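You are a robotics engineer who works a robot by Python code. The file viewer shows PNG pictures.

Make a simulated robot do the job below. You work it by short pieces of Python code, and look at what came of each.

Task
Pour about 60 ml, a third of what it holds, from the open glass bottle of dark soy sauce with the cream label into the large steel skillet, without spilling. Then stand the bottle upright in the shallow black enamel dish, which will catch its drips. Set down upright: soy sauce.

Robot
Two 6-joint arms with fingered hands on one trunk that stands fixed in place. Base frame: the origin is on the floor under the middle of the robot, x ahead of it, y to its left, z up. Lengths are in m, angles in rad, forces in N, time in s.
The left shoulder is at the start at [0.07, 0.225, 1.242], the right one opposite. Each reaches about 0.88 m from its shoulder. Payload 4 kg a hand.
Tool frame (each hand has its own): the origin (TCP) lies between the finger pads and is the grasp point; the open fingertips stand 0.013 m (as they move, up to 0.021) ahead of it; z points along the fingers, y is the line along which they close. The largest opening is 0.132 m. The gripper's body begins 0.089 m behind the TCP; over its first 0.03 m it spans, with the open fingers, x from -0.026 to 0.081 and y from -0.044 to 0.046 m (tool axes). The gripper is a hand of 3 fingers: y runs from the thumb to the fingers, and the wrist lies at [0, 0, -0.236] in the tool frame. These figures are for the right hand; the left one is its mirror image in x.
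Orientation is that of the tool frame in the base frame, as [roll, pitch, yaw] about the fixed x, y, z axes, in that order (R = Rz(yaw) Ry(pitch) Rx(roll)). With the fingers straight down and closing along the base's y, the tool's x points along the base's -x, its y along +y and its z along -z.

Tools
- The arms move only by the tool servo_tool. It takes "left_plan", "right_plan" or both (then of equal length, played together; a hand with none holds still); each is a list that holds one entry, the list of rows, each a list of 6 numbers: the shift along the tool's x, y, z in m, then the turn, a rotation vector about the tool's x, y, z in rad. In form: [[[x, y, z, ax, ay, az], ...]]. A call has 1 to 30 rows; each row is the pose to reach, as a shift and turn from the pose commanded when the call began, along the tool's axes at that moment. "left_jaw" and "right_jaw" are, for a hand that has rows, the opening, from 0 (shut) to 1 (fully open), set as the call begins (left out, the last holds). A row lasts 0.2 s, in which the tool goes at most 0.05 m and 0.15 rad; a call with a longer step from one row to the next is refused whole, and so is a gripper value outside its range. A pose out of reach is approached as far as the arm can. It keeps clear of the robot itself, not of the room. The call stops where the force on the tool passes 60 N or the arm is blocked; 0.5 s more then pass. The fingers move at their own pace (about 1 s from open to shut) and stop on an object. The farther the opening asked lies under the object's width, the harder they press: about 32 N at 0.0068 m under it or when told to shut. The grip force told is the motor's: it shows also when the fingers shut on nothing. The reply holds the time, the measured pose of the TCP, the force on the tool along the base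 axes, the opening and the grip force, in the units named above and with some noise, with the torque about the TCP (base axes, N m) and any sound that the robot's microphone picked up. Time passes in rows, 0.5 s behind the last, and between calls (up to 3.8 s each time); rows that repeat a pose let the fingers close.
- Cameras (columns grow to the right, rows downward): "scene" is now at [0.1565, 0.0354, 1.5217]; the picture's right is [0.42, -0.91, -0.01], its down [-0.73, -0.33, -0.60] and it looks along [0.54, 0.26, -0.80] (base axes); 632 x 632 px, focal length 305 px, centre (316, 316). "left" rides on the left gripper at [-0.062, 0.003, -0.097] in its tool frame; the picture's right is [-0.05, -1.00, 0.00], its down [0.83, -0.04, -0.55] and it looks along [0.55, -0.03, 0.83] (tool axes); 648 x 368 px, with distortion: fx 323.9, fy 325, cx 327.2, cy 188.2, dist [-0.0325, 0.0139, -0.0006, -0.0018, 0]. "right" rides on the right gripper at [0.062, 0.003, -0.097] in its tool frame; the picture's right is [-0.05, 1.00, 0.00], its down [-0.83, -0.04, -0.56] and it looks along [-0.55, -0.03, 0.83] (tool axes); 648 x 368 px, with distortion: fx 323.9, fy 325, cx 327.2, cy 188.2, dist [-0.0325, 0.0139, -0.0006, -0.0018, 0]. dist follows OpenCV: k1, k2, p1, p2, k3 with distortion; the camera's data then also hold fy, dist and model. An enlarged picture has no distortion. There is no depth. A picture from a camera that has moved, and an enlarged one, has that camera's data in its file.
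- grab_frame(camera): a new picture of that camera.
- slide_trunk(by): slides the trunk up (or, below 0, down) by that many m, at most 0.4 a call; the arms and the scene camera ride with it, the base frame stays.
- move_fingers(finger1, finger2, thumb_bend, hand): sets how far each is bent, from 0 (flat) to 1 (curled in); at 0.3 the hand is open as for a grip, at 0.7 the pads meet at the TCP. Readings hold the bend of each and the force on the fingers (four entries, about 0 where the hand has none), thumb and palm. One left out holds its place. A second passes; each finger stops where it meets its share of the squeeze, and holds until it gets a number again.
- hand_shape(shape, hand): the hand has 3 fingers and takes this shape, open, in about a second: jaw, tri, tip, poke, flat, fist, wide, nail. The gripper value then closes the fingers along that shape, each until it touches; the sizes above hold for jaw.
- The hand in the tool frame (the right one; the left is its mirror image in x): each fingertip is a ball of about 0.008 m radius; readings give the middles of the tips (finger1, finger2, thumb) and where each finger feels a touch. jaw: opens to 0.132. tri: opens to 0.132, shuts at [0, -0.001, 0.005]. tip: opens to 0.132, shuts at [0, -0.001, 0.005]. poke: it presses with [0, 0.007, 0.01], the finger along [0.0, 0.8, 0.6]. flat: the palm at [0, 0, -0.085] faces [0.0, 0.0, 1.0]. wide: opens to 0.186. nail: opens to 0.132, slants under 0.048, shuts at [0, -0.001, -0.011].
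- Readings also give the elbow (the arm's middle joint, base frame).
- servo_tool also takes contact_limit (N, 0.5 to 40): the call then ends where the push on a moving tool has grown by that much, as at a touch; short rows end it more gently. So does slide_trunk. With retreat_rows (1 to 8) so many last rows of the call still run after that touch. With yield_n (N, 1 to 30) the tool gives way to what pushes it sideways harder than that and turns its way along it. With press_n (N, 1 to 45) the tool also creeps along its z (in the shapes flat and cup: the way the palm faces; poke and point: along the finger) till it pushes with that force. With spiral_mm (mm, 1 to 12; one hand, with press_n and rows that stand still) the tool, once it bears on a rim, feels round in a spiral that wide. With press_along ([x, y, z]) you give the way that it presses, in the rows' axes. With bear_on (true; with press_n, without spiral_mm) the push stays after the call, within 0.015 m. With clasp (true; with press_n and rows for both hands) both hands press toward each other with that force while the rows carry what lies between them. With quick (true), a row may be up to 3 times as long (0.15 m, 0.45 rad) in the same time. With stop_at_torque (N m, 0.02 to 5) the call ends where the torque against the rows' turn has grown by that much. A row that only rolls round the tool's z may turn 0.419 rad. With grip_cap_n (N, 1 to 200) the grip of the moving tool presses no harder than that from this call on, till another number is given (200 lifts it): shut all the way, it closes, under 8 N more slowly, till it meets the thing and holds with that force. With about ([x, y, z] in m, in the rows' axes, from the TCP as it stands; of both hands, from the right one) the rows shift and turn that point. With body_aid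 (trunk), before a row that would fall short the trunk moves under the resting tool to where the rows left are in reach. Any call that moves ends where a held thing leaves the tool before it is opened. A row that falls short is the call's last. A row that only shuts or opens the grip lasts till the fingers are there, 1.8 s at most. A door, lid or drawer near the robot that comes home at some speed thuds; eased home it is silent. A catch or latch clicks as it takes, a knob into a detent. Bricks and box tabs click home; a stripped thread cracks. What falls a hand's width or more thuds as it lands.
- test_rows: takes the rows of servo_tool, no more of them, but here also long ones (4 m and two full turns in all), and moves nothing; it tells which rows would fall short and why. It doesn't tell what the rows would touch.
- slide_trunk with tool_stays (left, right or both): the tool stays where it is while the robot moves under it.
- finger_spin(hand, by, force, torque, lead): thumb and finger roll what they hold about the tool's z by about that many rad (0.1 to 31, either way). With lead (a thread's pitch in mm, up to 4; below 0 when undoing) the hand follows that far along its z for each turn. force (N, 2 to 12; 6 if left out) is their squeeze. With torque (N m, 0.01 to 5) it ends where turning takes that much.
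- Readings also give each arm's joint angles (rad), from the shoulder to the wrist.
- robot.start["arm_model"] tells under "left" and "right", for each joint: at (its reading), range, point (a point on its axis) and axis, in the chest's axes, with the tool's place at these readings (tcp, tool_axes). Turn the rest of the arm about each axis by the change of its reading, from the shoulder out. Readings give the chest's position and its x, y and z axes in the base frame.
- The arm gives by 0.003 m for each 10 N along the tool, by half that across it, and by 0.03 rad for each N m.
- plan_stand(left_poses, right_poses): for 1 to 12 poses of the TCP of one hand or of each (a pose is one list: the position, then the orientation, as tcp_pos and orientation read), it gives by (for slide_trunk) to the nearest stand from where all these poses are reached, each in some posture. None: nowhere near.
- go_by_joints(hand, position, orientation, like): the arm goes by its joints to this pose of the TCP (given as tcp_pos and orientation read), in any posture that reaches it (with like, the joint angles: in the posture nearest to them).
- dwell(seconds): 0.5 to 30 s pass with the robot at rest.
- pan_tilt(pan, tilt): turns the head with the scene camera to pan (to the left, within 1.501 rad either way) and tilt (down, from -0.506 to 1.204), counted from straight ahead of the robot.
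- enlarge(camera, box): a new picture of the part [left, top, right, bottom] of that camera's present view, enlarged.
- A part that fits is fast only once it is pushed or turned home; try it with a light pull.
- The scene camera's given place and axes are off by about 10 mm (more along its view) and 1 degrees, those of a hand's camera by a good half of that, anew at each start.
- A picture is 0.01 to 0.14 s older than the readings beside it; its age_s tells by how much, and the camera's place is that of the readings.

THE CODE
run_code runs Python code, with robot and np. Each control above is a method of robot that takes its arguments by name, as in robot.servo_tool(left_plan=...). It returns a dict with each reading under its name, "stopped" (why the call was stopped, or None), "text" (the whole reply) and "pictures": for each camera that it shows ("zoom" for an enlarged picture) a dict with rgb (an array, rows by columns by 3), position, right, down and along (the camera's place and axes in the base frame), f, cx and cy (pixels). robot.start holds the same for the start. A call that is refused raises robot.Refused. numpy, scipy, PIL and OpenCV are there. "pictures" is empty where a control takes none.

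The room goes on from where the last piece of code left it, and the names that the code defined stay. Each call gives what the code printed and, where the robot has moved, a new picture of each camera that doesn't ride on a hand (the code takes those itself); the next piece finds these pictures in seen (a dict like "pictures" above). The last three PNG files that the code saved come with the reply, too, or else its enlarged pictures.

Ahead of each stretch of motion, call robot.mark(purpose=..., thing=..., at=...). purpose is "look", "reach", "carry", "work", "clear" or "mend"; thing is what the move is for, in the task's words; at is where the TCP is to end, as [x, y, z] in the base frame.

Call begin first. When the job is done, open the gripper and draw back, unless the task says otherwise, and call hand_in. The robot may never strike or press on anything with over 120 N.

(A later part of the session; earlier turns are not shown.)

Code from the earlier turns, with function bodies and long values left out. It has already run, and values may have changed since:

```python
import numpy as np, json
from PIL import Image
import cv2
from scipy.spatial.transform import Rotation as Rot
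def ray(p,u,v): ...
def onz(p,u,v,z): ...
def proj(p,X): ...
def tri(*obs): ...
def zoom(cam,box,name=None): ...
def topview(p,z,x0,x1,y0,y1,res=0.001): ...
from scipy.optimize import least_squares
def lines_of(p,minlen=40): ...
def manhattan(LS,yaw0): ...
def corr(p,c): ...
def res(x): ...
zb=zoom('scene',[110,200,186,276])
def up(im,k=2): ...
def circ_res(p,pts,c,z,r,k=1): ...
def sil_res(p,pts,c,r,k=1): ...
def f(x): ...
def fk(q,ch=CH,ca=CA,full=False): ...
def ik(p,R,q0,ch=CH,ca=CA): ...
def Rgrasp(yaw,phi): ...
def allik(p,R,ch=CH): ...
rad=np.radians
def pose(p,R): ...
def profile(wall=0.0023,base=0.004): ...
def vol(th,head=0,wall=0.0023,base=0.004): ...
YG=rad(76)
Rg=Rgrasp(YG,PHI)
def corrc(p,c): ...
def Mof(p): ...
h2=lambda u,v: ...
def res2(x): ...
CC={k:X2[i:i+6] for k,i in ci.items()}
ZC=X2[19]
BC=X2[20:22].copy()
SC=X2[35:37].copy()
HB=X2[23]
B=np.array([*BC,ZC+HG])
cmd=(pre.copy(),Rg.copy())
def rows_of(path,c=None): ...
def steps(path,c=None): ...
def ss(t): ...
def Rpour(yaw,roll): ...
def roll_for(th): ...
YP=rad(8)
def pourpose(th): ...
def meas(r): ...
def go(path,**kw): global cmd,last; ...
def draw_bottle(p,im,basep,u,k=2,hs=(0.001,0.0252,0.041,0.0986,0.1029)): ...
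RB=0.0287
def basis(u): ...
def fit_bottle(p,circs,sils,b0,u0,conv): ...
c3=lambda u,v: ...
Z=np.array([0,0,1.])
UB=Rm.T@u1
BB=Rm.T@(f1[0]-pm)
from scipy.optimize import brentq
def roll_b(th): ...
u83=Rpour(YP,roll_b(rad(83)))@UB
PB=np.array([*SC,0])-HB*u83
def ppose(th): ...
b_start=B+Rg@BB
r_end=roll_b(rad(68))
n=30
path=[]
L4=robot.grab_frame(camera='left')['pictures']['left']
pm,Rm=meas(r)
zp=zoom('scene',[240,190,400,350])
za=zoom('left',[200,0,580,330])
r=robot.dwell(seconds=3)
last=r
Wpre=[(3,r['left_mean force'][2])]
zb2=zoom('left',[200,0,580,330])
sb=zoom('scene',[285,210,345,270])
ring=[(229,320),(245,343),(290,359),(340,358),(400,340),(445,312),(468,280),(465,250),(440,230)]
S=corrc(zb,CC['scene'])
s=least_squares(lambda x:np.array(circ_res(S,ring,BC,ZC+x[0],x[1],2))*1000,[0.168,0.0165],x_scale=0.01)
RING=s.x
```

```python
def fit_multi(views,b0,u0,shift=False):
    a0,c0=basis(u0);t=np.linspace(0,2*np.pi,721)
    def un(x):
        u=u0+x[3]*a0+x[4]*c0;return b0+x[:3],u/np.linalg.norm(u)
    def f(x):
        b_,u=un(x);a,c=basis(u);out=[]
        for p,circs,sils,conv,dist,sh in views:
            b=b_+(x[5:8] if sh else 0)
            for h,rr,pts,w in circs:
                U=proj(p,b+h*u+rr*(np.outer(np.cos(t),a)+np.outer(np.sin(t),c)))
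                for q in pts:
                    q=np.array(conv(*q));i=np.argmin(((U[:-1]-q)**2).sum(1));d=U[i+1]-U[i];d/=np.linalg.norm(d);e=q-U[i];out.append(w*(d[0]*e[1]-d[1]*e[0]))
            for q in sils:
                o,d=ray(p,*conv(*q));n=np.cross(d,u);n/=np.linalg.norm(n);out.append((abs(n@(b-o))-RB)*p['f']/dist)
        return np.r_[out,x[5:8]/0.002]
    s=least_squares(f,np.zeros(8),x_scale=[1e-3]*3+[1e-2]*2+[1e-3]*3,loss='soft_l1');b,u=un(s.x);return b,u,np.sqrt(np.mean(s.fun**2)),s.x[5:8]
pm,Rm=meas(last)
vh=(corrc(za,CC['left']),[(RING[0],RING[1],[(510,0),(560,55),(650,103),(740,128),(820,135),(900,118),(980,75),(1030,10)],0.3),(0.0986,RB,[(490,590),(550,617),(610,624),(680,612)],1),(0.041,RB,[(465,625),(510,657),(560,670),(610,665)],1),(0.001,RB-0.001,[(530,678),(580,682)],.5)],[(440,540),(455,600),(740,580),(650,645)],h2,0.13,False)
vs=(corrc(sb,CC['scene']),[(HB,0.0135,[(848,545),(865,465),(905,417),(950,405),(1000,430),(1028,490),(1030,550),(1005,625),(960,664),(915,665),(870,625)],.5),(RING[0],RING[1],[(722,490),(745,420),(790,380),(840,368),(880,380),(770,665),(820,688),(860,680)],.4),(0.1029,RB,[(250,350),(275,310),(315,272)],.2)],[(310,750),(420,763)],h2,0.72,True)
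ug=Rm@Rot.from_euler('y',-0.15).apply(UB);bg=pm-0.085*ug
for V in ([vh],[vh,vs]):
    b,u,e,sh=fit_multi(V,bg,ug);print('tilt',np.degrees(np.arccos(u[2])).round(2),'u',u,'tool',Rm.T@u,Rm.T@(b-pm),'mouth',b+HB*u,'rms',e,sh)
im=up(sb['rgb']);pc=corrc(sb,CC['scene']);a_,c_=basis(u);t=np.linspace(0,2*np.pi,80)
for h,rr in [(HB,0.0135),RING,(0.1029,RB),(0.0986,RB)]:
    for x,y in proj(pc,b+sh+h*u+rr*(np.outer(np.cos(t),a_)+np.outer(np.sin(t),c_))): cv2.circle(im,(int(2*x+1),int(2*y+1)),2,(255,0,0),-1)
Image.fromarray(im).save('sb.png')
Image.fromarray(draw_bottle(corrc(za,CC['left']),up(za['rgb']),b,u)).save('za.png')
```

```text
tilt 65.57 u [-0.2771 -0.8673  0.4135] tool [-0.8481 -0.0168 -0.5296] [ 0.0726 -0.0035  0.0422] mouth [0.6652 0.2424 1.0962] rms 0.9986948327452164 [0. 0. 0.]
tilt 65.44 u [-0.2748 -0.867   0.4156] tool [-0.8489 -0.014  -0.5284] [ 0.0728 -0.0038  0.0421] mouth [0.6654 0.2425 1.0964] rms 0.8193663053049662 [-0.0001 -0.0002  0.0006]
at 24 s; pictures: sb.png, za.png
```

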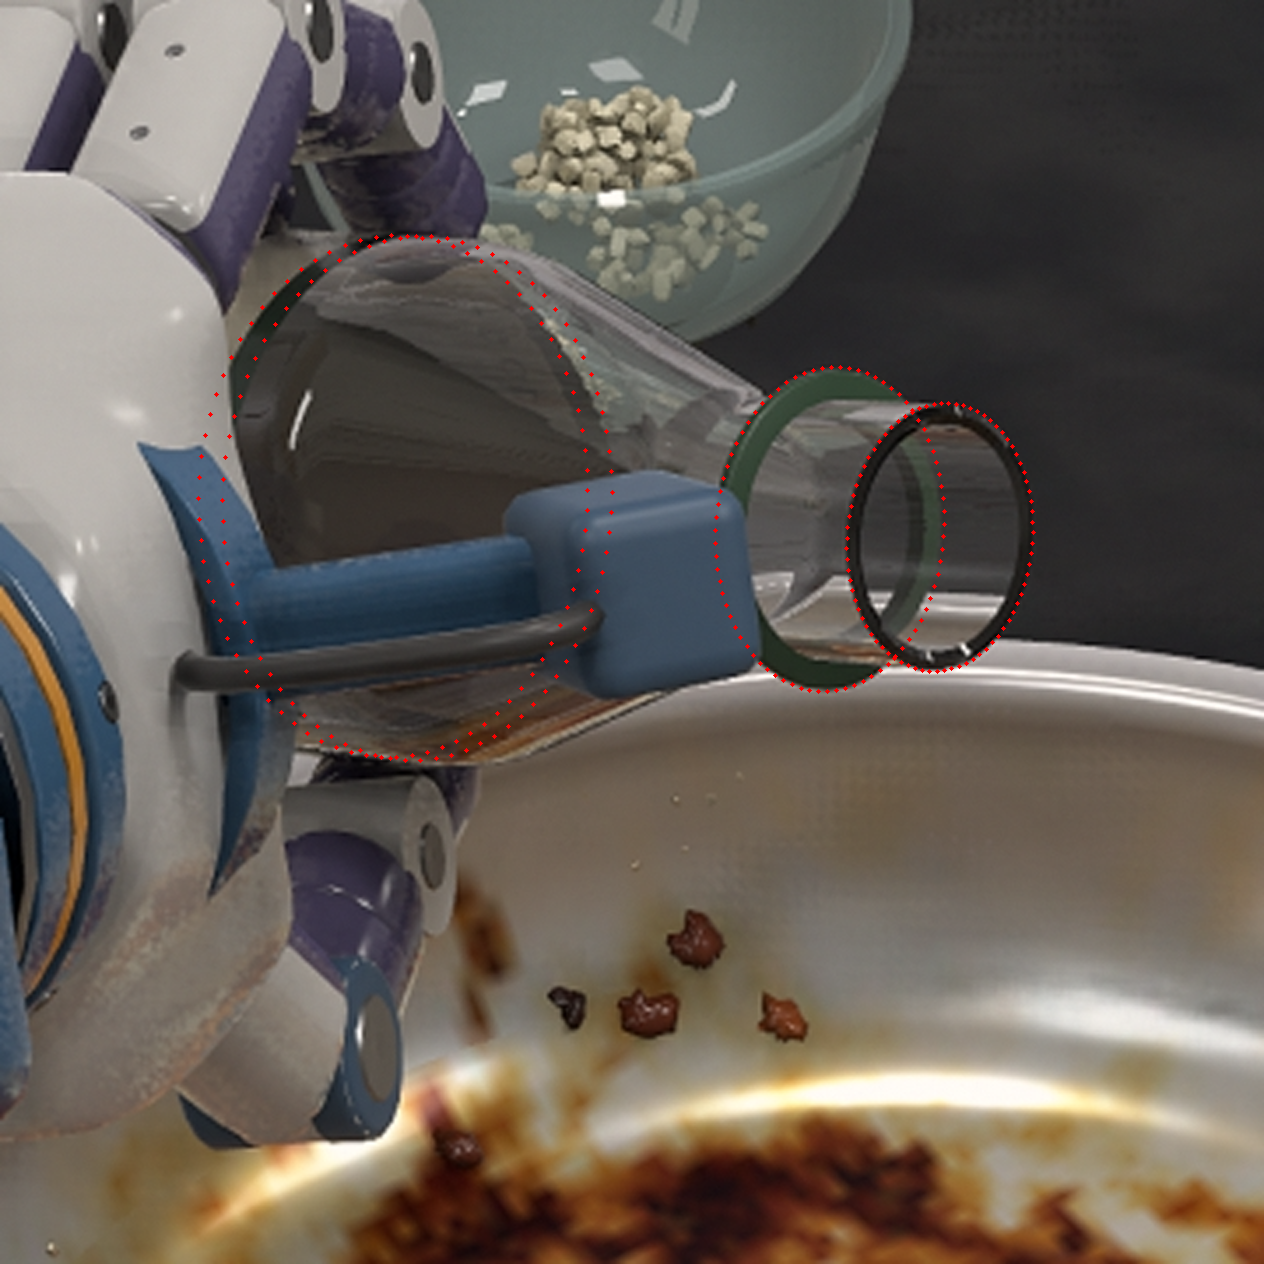

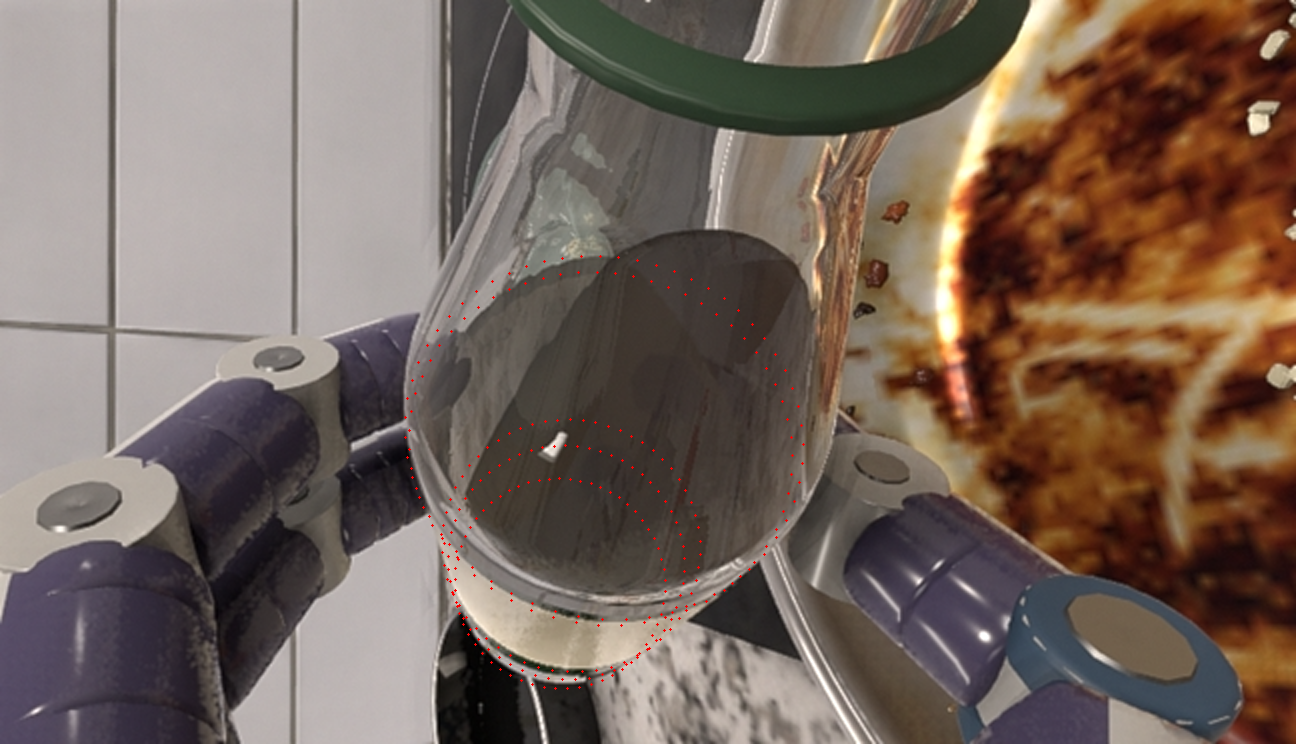

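```python
UB=Rm.T@u;BB=Rm.T@(b-pm)
def vol_level(th,lev):   # lev: height of the surface over the base's middle
    hh,r=profile();hh=hh*HB/0.1858;r=r*1.006
    s=np.clip((lev-hh*np.cos(th))/np.sin(th)/r,-1,1)
    return np.trapezoid(r*r*(np.arcsin(s)+s*np.sqrt(1-s*s)+np.pi/2),hh)*1e6
def surf(b,u,V):
    th=np.arccos(u[2]);lev=brentq(lambda l:vol_level(th,l)-V,-0.05,0.2)
    hh,r=profile();hh=hh*HB/0.1858;r=r*1.006
    e=(Z-u[2]*u);e/=np.linalg.norm(e);w=np.cross(u,e);s=(lev-hh*np.cos(th))/np.sin(th);ok=np.abs(s)<r
    t=np.sqrt(np.maximum(r*r-s*s,0))
    P=[b+hh[ok,None]*u+s[ok,None]*e+sg*t[ok,None]*w for sg in (1,-1)]
    return np.vstack(P),lev,lev-(HB*np.cos(th)-r[-1]*np.sin(th))
def show_level(p,cam,b,u,Vs,k=2):
    im=up(p['rgb'],k);pc=corrc(p,CC[cam])
    for V,col in zip(Vs,[(255,0,0),(0,255,0),(0,200,255)]):
        for x,y in proj(pc,surf(b,u,V)[0][::3]):
            if abs(x)<5000 and abs(y)<5000: cv2.circle(im,(int((x+.5)*k),int((y+.5)*k)),1,col,-1)
    return im
print(surf(b,u,180)[1:])
Image.fromarray(show_level(za,'left',b,u,[180,160],3)[:,500:1400]).save('lev.png')
for t in np.arange(79,88,0.5):
    hh,r_=profile();print(t,round(vol_level(rad(t),HB*np.cos(rad(t))-r_[-1]*1.006*np.sin(rad(t))),1),end='; ')
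```

```text
(0.03666091524537535, np.float64(-0.030472652065339542))
79.0 213.6; 79.5 207.3; 80.0 200.9; 80.5 194.2; 81.0 187.5; 81.5 180.6; 82.0 173.5; 82.5 166.5; 83.0 159.3; 83.5 152.1; 84.0 144.9; 84.5 137.6; 85.0 130.3; 85.5 123.1; 86.0 115.9; 86.5 108.7; 87.0 101.6; 87.5 94.5;
at 24 s; pictures: lev.png
```

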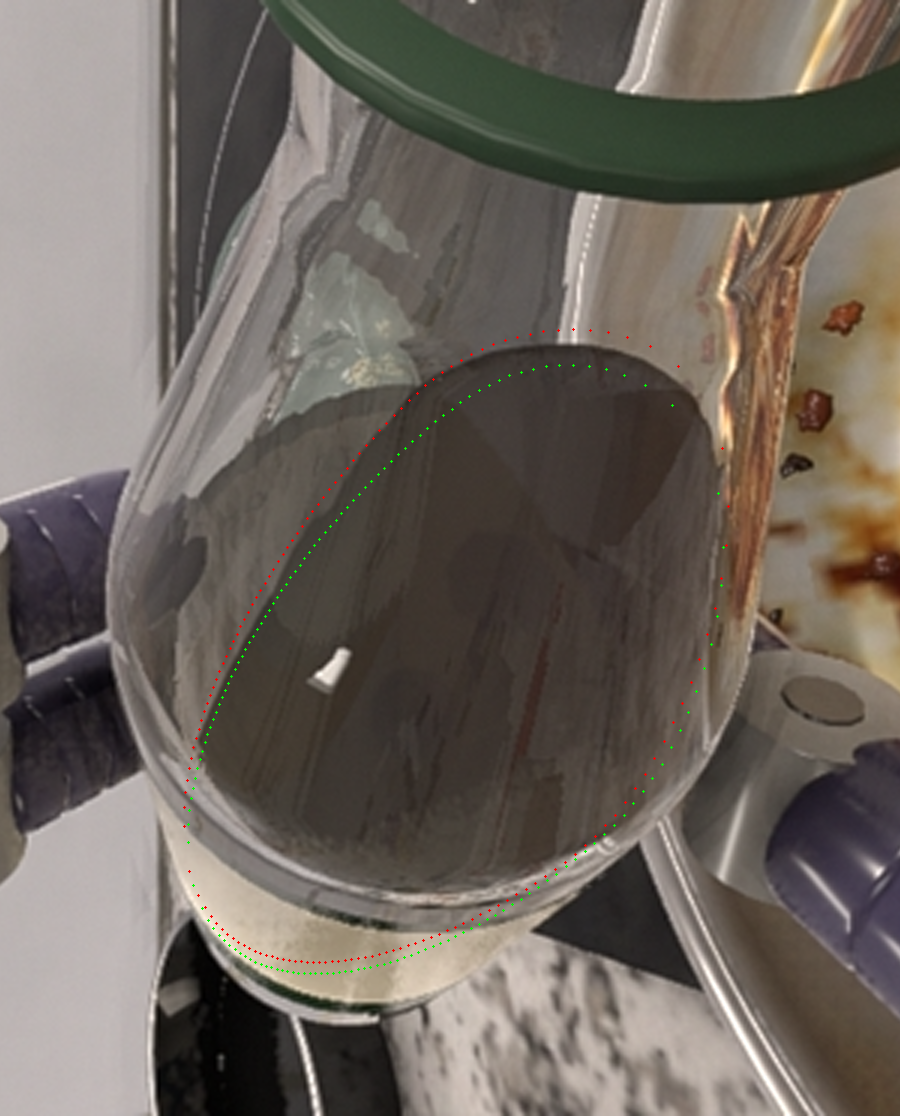

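```python
r=robot.dwell(seconds=10);Wpre.append((10,r['left_mean force'][2]));print(Wpre,r['left_mean force'])
TH=np.arccos(u[2]);print(np.degrees(TH))
AXP=np.cross(Z,u);AXP/=np.linalg.norm(AXP)
PIV=b.copy();cmd0=(cmd[0].copy(),cmd[1].copy());TH0=TH
def tpose(th):
    dR=Rot.from_rotvec(AXP*(th-TH0)).as_matrix();return PIV+dR@(cmd0[0]-PIV),dR@cmd0[1]
def tilt_to(deg,n,hold=0):
    global TH
    path=[tpose(TH+(rad(deg)-TH)*ss((i+1)/n)) for i in range(n)];path+=[path[-1]]*hold
    r=go(path);TH=rad(deg);pm,Rm=meas(r);uu=Rm@UB;print('tilt by hand pose',np.degrees(np.arccos(uu[2])).round(2),'mouth',pm+Rm@BB+HB*uu);return r
def look(tag,Vs=(180,150,120)):
    pm,Rm=meas(last);bb=pm+Rm@BB;uu=Rm@UB
    zh_=zoom('left',[200,0,580,330]);zs_=zoom('scene',[280,215,380,315])
    Image.fromarray(draw_bottle(corrc(zh_,CC['left']),show_level(zh_,'left',bb,uu,Vs,3),bb,uu,3,hs=(0.0986,0.001))[:,450:1550]).save('h_%s.png'%tag)
    Image.fromarray(up(zs_['rgb'])).save('s_%s.png'%tag);return zh_,zs_
print(robot.test_rows(left_plan=[rows_of([tpose(rad(t)) for t in (72,79,84,88)])])['text'])
robot.mark(purpose='work',thing='pour soy sauce into the steel skillet',at=[float(a) for a in tpose(rad(85.7))[0]])
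r=tilt_to(79.5,10)
print(r['left_touch'],r['left_finger forces'])
V79=look('79')
```

```text
[(3, -4.25), (10, -4.32)] [0.01, 0.0, -4.32]
65.44007537571397
every row is in reach
left fingertips at the last pose, as now bent (base frame): [[0.708, 0.312, 1.049], [0.704, 0.335, 1.053], [0.688, 0.325, 0.988]]
t 37.3 stop None p [0.6967 0.325  1.0376] err [ 0.0013 -0.0001 -0.0004] [-0.44 -0.   -0.24] F [-0.3, 0.0, -3.6] None w 0.0486 31.7 []
tilt by hand pose 79.27 mouth [0.662  0.2287 1.0527]
[[-0.0109, 0.0208, 0.0034], [0.011, 0.0228, 0.0051], [0.0012, -0.0326, 0.0025]] [14.5, 15.3, 0.1, 0.1, 33.5, 0.0]
at 38 s; pictures: scene, h_79.png, s_79.png
```

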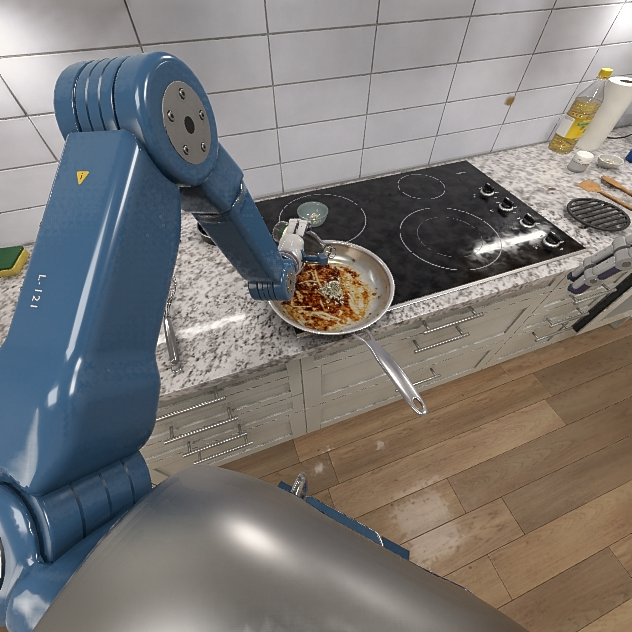

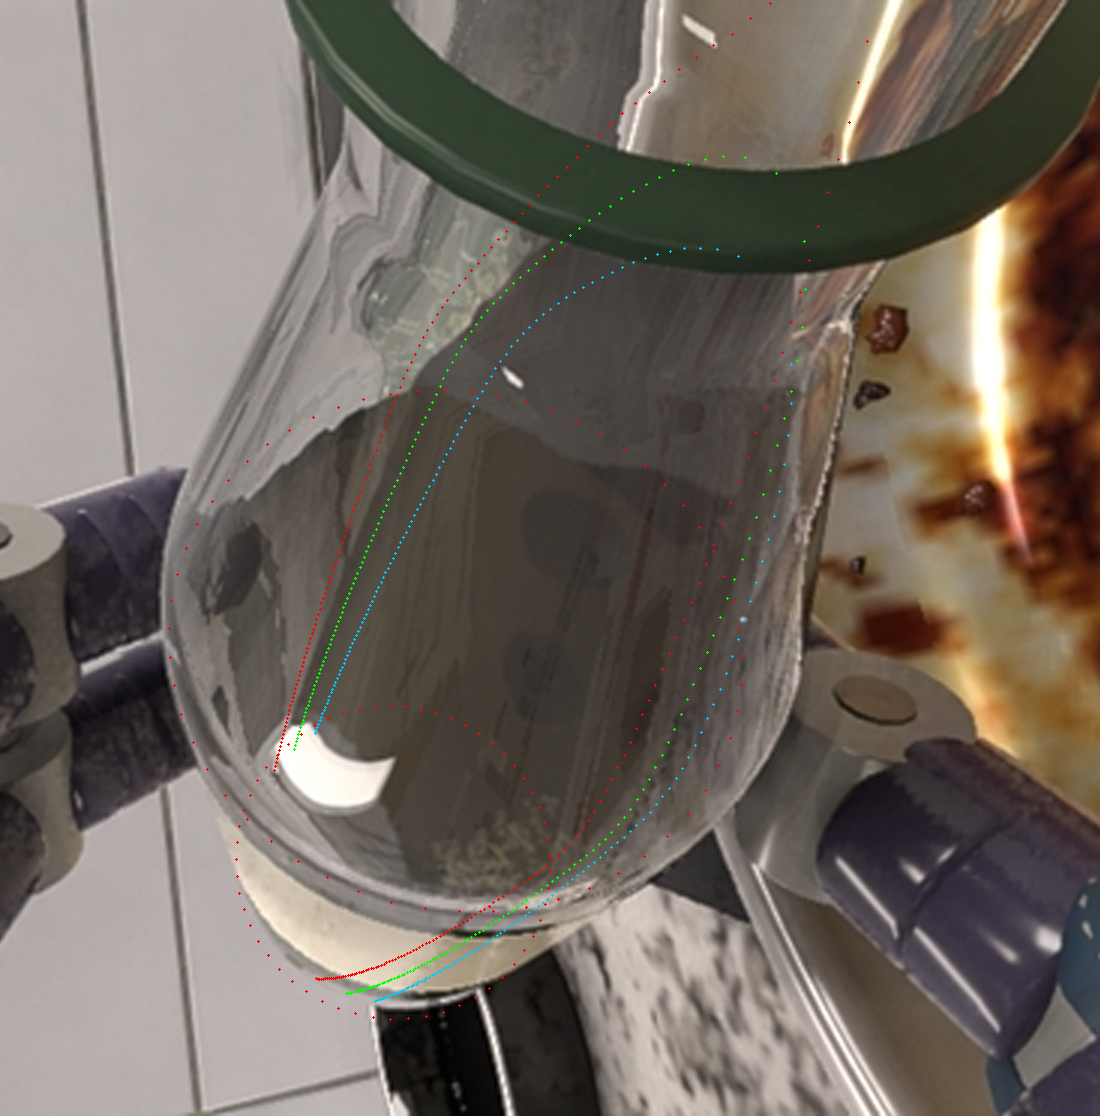

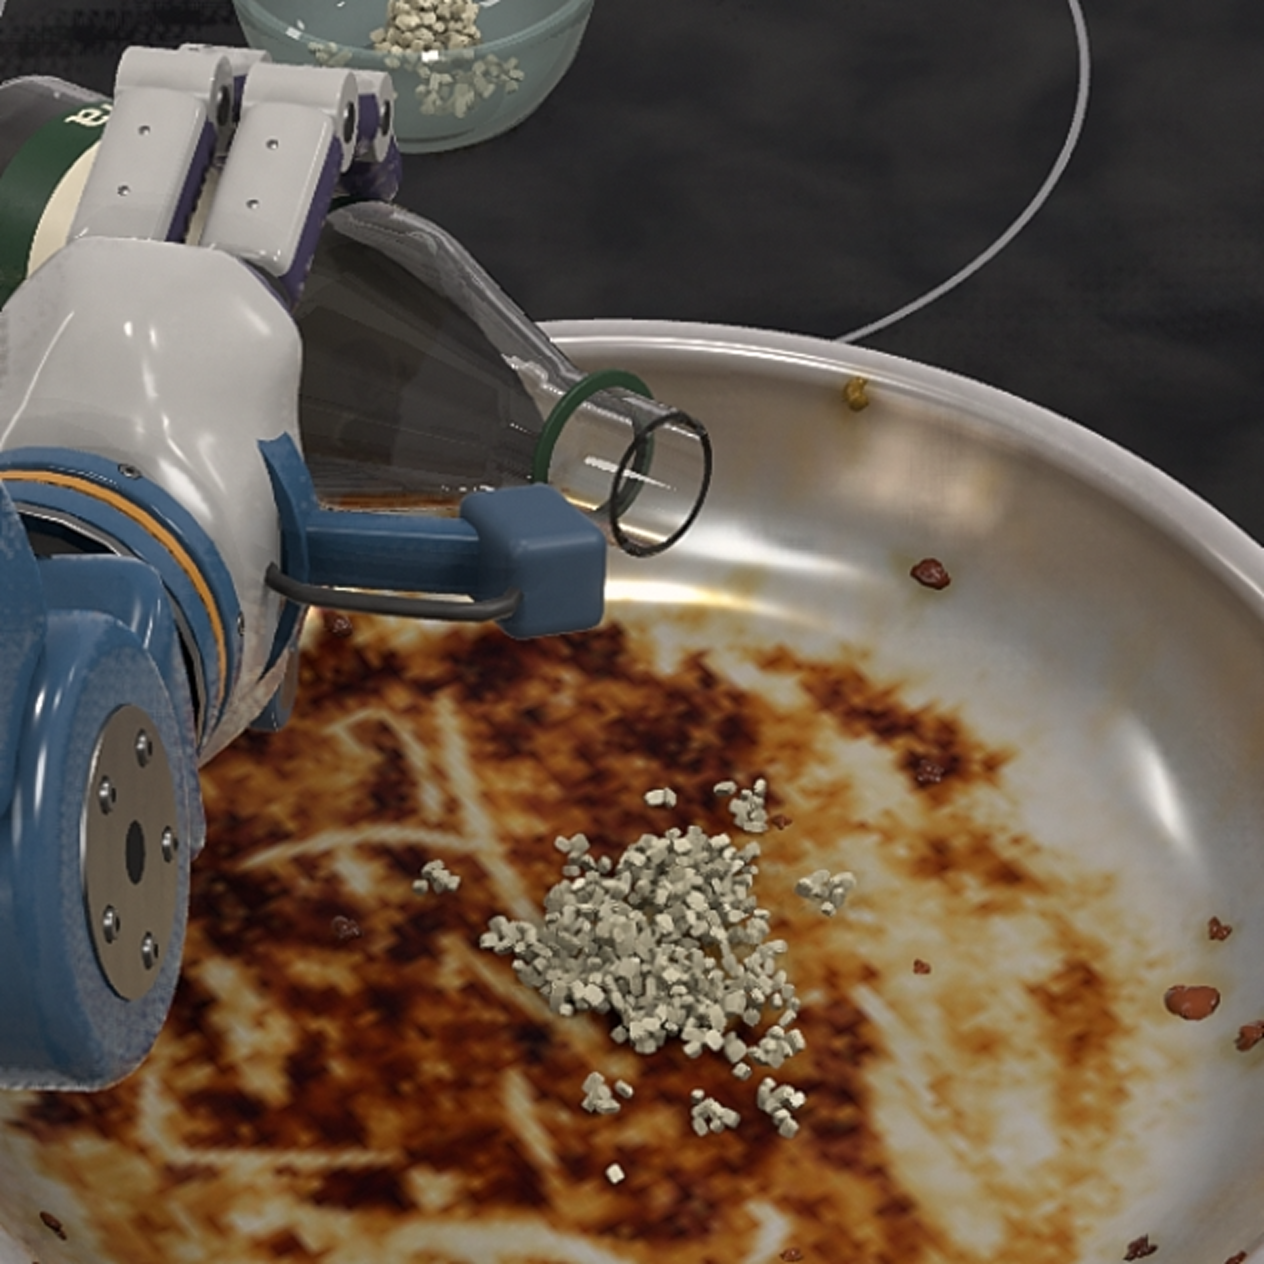

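```python
sw=zoom('scene',[266,205,346,285]);Image.fromarray(up(sw['rgb'])).save('sw.png')
hw=zoom('left',[200,0,580,330]);Image.fromarray(up(hw['rgb'],3)[:,450:1750]).save('hw.png')
```

```text
at 38 s; pictures: sw.png, hw.png
```

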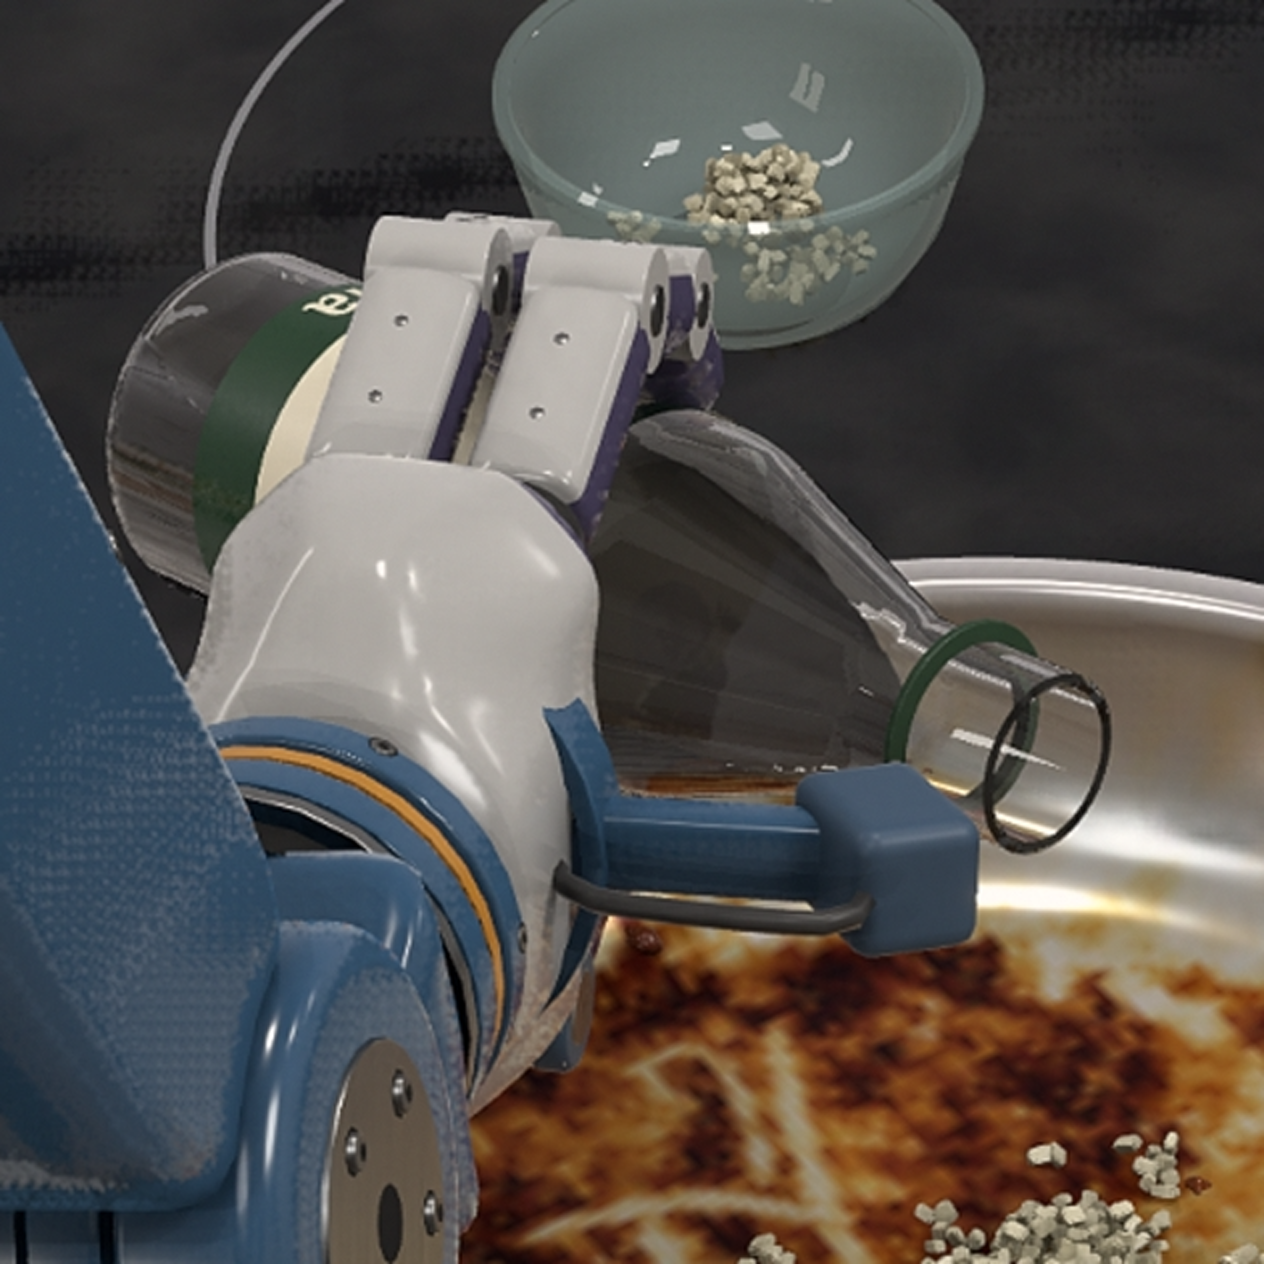

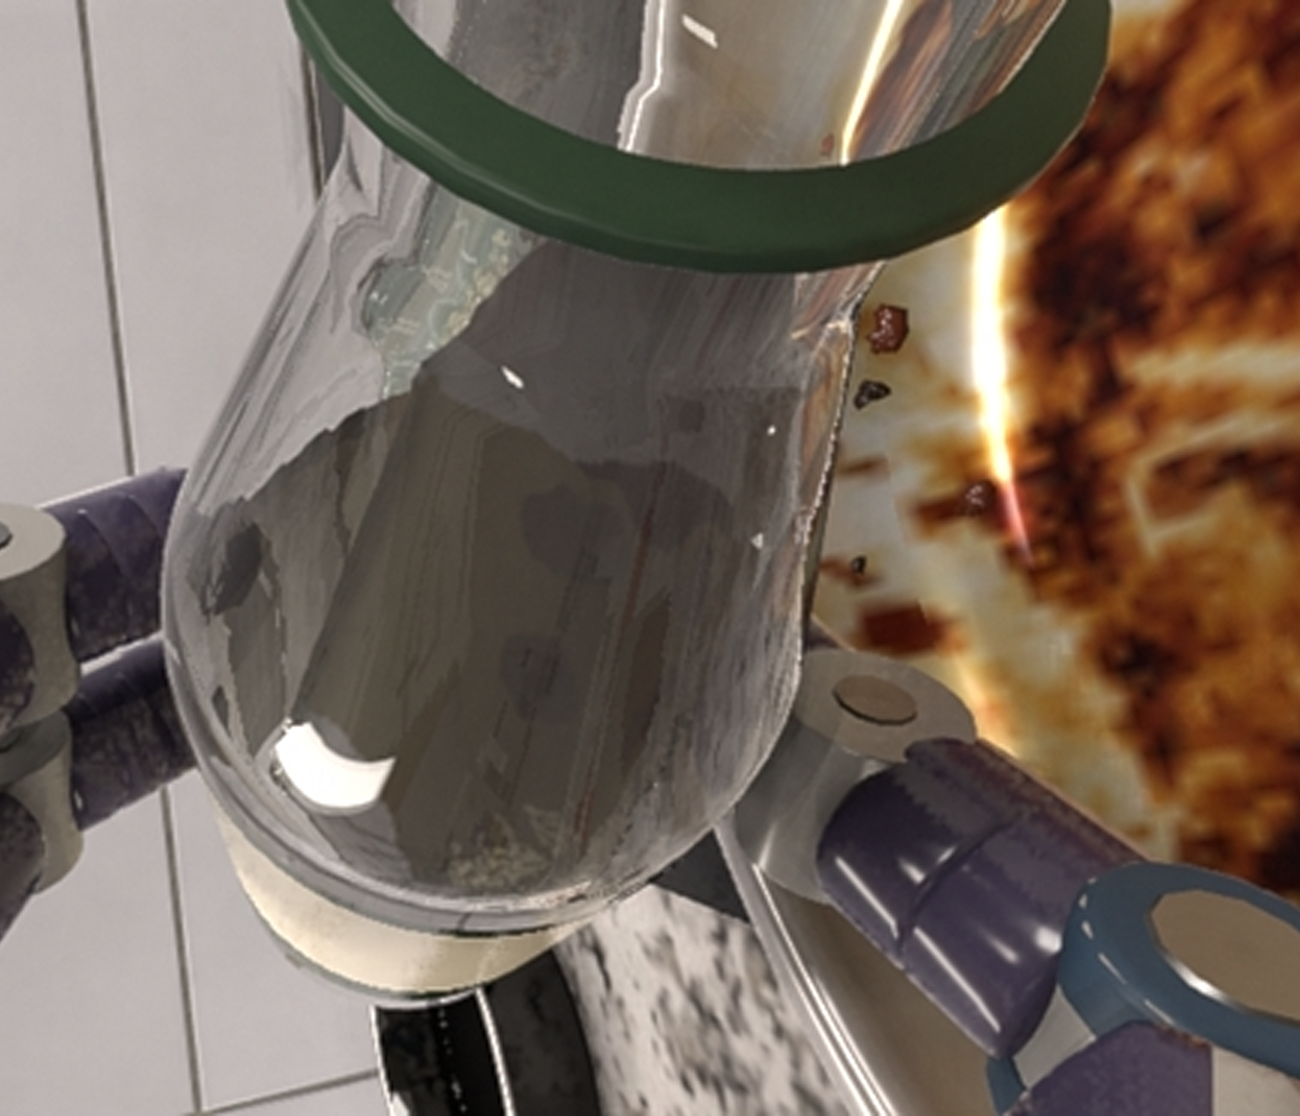

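```python
c3b=lambda u,v:((u+450+.5)/3-.5,(v+.5)/3-.5)
def ring_pts(p):
    im=cv2.GaussianBlur(p['rgb'].astype(np.float32),(0,0),0.8)
    g=(im[...,1]-0.5*(im[...,0]+im[...,2]))/(im.sum(2)/3+10)
    m=(g>0.16).astype(np.uint8);m=cv2.morphologyEx(m,cv2.MORPH_CLOSE,np.ones((5,5),np.uint8))
    n,lab,stt,_=cv2.connectedComponentsWithStats(m);k=1+np.argmax(stt[1:,4]);m=lab==k
    xs=np.where(m.any(0))[0];xs=xs[8:-8:6]
    return [(float(x),float(np.where(m[:,x])[0].max()+0.5)) for x in xs]
idn=lambda u,v:(u,v)
pm,Rm=meas(last)
rp=ring_pts(hw);print(len(rp),[(round(3*x+1-450),round(3*y+1)) for x,y in rp[::6]])
vh=(corrc(hw,CC['left']),[(RING[0],RING[1],[c3b(*q) for q in [(287,0),(330,85),(400,155),(500,215),(600,253),(700,271),(800,273),(900,256),(1000,208),(1075,135),(1110,50)]],0.3),(0.0986,RB,[c3b(*q) for q in [(250,843),(320,897),(400,927),(480,937),(550,930)]],1),(0.041,RB,[c3b(*q) for q in [(250,905),(300,957),(360,985),(420,994),(470,987)]],1),(0.001,RB-0.001,[c3b(*q) for q in [(390,1006),(440,1004)]],.5)],[c3b(*q) for q in [(215,810),(238,875),(560,935),(510,972)]],idn,0.13,False)
vs=(corrc(sw,CC['scene']),[(HB,0.0135,[(983,790),(995,735),(1030,688),(1075,673),(1103,693),(1111,735),(1098,790),(1062,838),(1020,853),(992,833)],.5),(RING[0],RING[1],[(886,750),(900,695),(935,645),(985,620),(1020,629)],.4),(0.041,RB,[(256,500),(268,440),(300,380),(335,342)],.5),(0.0252,RB,[(205,565),(193,490),(208,410),(250,338),(300,295)],.5),(0.002,RB-0.0005,[(125,535),(107,450),(122,365),(165,298),(215,263)],.3)],[(300,261),(350,281),(160,573),(200,597)],h2,0.72,True)
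for V in ([vh],[(vs[0],vs[1],vs[2],vs[3],vs[4],False)],[vh,vs]):
    b,u,e,sh=fit_multi(V,pm+Rm@BB,Rm@UB);print('tilt',np.degrees(np.arccos(u[2])).round(2),'u',u,'tool',Rm.T@u,Rm.T@(b-pm),'mouth',b+HB*u,'rms',round(e,2),sh)
print('old',UB,BB, UB*0.086+BB,'new',Rm.T@(b+0.086*u-pm))
Image.fromarray(show_level(hw,'left',b,u,[180,165],3)[:,450:1550]).save('lev.png')
Image.fromarray(show_level(sw,'scene',b+sh,u,[180,165],2)).save('lev2.png')
```

```text
43 [(316, 56), (424, 168), (532, 228), (640, 258), (748, 270), (856, 258), (964, 212), (1072, 122)]
tilt 78.94 u [-0.3231 -0.9267  0.1919] tool [-0.8342 -0.0151 -0.5513] [ 0.0738 -0.0043  0.0438] mouth [0.6584 0.2318 1.0528] rms 0.41 [0. 0. 0.]
tilt 78.98 u [-0.3186 -0.9284  0.1911] tool [-0.8368 -0.0146 -0.5472] [ 0.0752 -0.0056  0.0514] mouth [0.6657 0.2343 1.049 ] rms 0.61 [0. 0. 0.]
tilt 78.79 u [-0.3234 -0.926   0.1945] tool [-0.8336 -0.0126 -0.5523] [ 0.0736 -0.0046  0.0437] mouth [0.6583 0.2316 1.0531] rms 0.65 [ 0.0038  0.0012 -0.001 ]
old [-0.8489 -0.014  -0.5284] [ 0.0728 -0.0038  0.0421] [-0.0002 -0.005  -0.0033] new [ 0.0019 -0.0057 -0.0038]
at 38 s; pictures: lev.png, lev2.png
```

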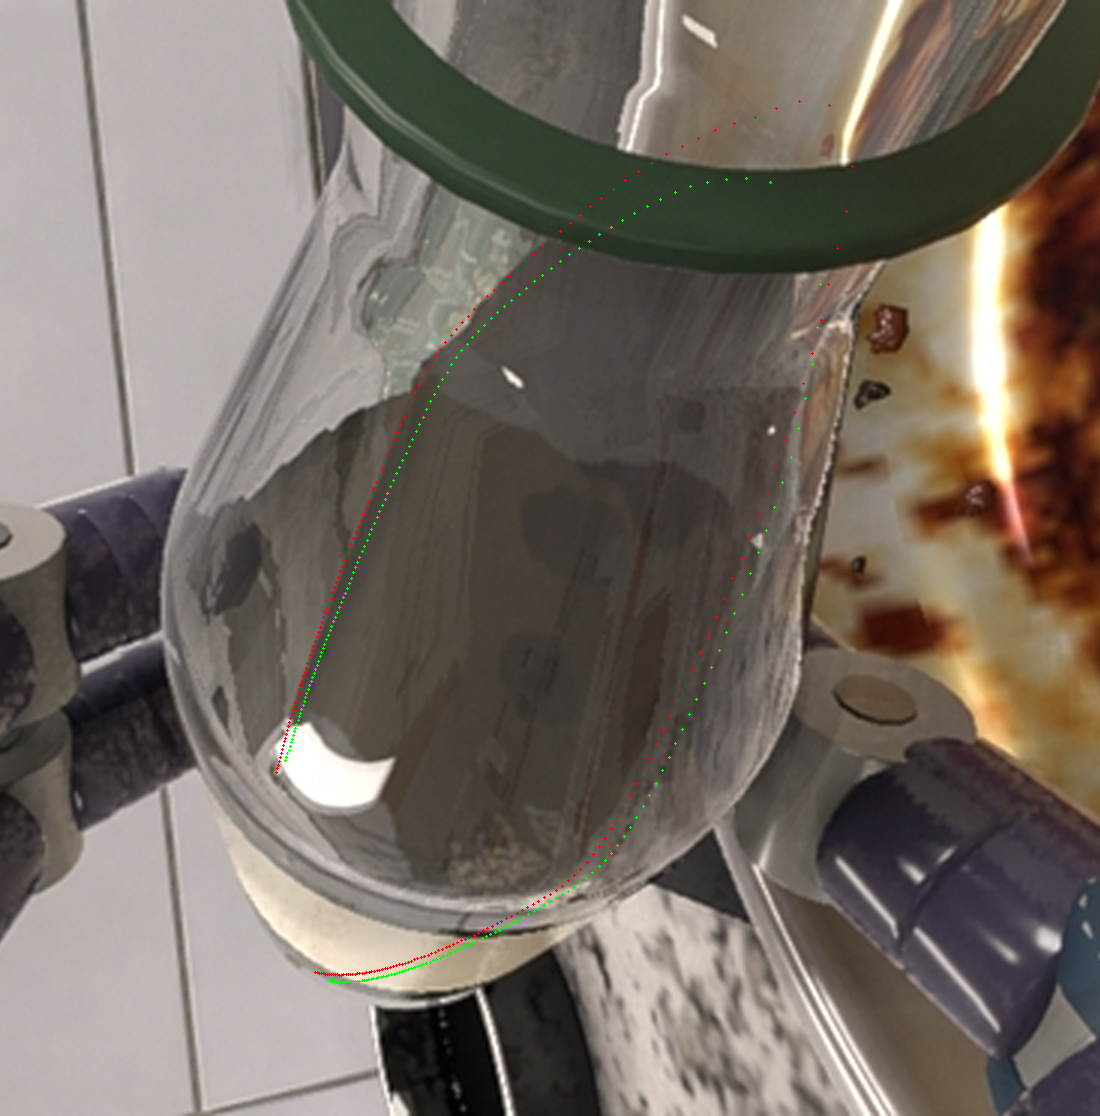

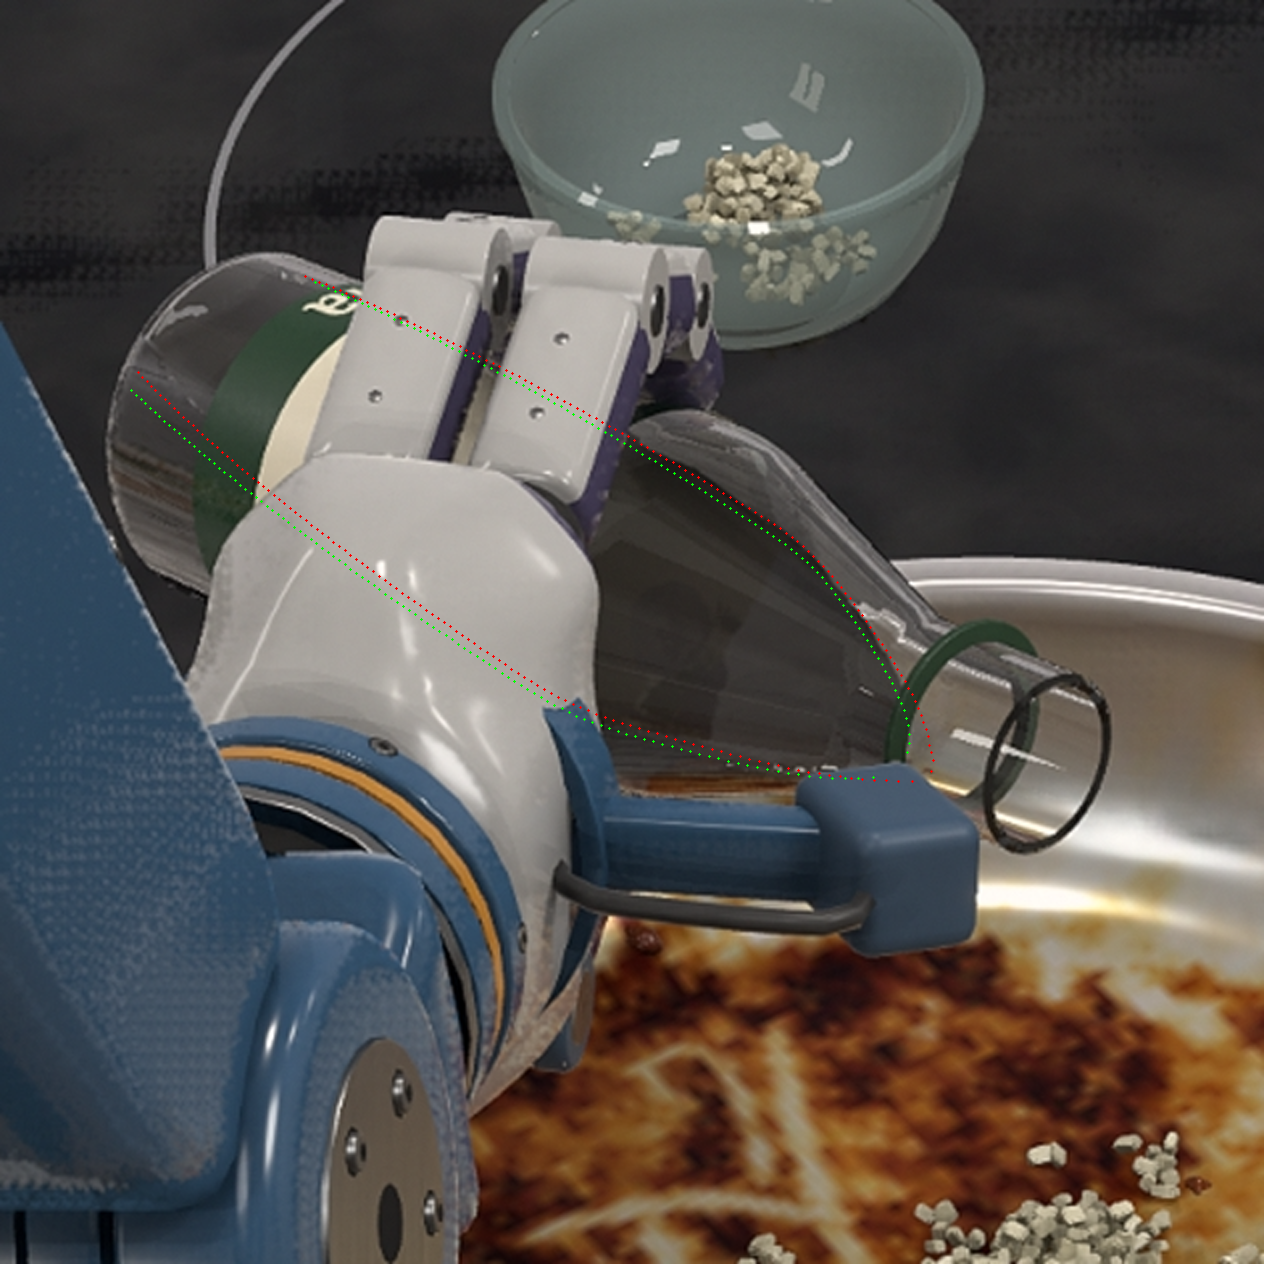

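```python
b,u,e,sh=fit_multi([vh],pm+Rm@BB,Rm@UB);UB=Rm.T@u;BB=Rm.T@(b-pm);GP=BB+0.086*UB
def track(p,pm,Rm):
    pts=ring_pts(p);pc=corrc(p,CC['left']);t=np.linspace(0,2*np.pi,721);a0,c0=basis(UB)
    def un(x):
        ut=UB+x[0]*a0+x[1]*c0;ut/=np.linalg.norm(ut);return ut,GP-(0.086-x[2])*ut
    def f(x):
        ut,bt=un(x);u=Rm@ut;b=pm+Rm@bt;a,c=basis(u)
        U=proj(pc,b+RING[0]*u+RING[1]*(np.outer(np.cos(t),a)+np.outer(np.sin(t),c)));out=[]
        for q in pts:
            q=np.array(q);i=np.argmin(((U[:-1]-q)**2).sum(1));d=U[i+1]-U[i];d/=np.linalg.norm(d);e=q-U[i];out.append(d[0]*e[1]-d[1]*e[0])
        return np.r_[out,x[2]/0.0003]
    s=least_squares(f,np.zeros(3),x_scale=[0.01,0.01,0.001],loss='soft_l1');ut,bt=un(s.x);return ut,bt,s.x[2],np.sqrt(np.mean(s.fun**2))
print(track(hw,pm,Rm),UB)
SER=[]
def snap():
    s_=zoom('scene',[280,215,380,315]);h_=zoom('left',[200,0,580,330]);SER.append((last['time_s'],meas(last),h_,s_,last.get('left_mean force')))
r=tilt_to(85.2,7);snap()
for k in range(3):
    last=robot.dwell(seconds=1.0);snap()
for t_,(pm,Rm),h_,s_,F in SER:
    ut,bt,dx,e=track(h_,pm,Rm);print(t_,np.degrees(np.arccos((Rm@ut)[2])).round(2),ut,round(dx,4),round(e,2),F)
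Image.fromarray(np.vstack([np.hstack([SER[0][3]['rgb'],SER[1][3]['rgb']]),np.hstack([SER[2][3]['rgb'],SER[3][3]['rgb']])])).save('ser.png')
def levimg(k,Vs):
    t_,(pm,Rm),h_,s_,F=SER[k];ut,bt,_,_=track(h_,pm,Rm);return show_level(h_,'left',pm+Rm@bt,Rm@ut,Vs,3)[:900,650:1400]
Image.fromarray(np.hstack([levimg(0,[180,150,120]),levimg(3,[180,150,120])])).save('lev.png')
```

```text
(array([-0.8433, -0.0173, -0.5371]), array([ 0.0759, -0.0041,  0.0434]), np.float64(-0.001562034372925496), np.float64(1.3156585195194743)) [-0.8342 -0.0151 -0.5513]
t 39.7 stop None p [0.6947 0.3234 1.0285] err [-0.0003 -0.0002 -0.0012] [-0.2  -0.04 -0.1 ] F [1.1, 0.6, -3.8] None w 0.0486 31.9 []
tilt by hand pose 84.87 mouth [0.6564 0.2291 1.0332]
39.7 84.87 [-0.8589 -0.003  -0.5121] -0.0038 2.15 None
41.4 84.89 [-0.8579 -0.0038 -0.5137] -0.0033 1.9 [0.06, -0.02, -4.25]
43.1 84.93 [-0.8593 -0.0038 -0.5114] -0.0036 2.08 [0.01, 0.31, -3.97]
44.8 84.78 [-0.8571 -0.0023 -0.5152] -0.0032 1.91 [-0.03, 0.03, -4.13]
at 45 s; pictures: scene, ser.png, lev.png
```

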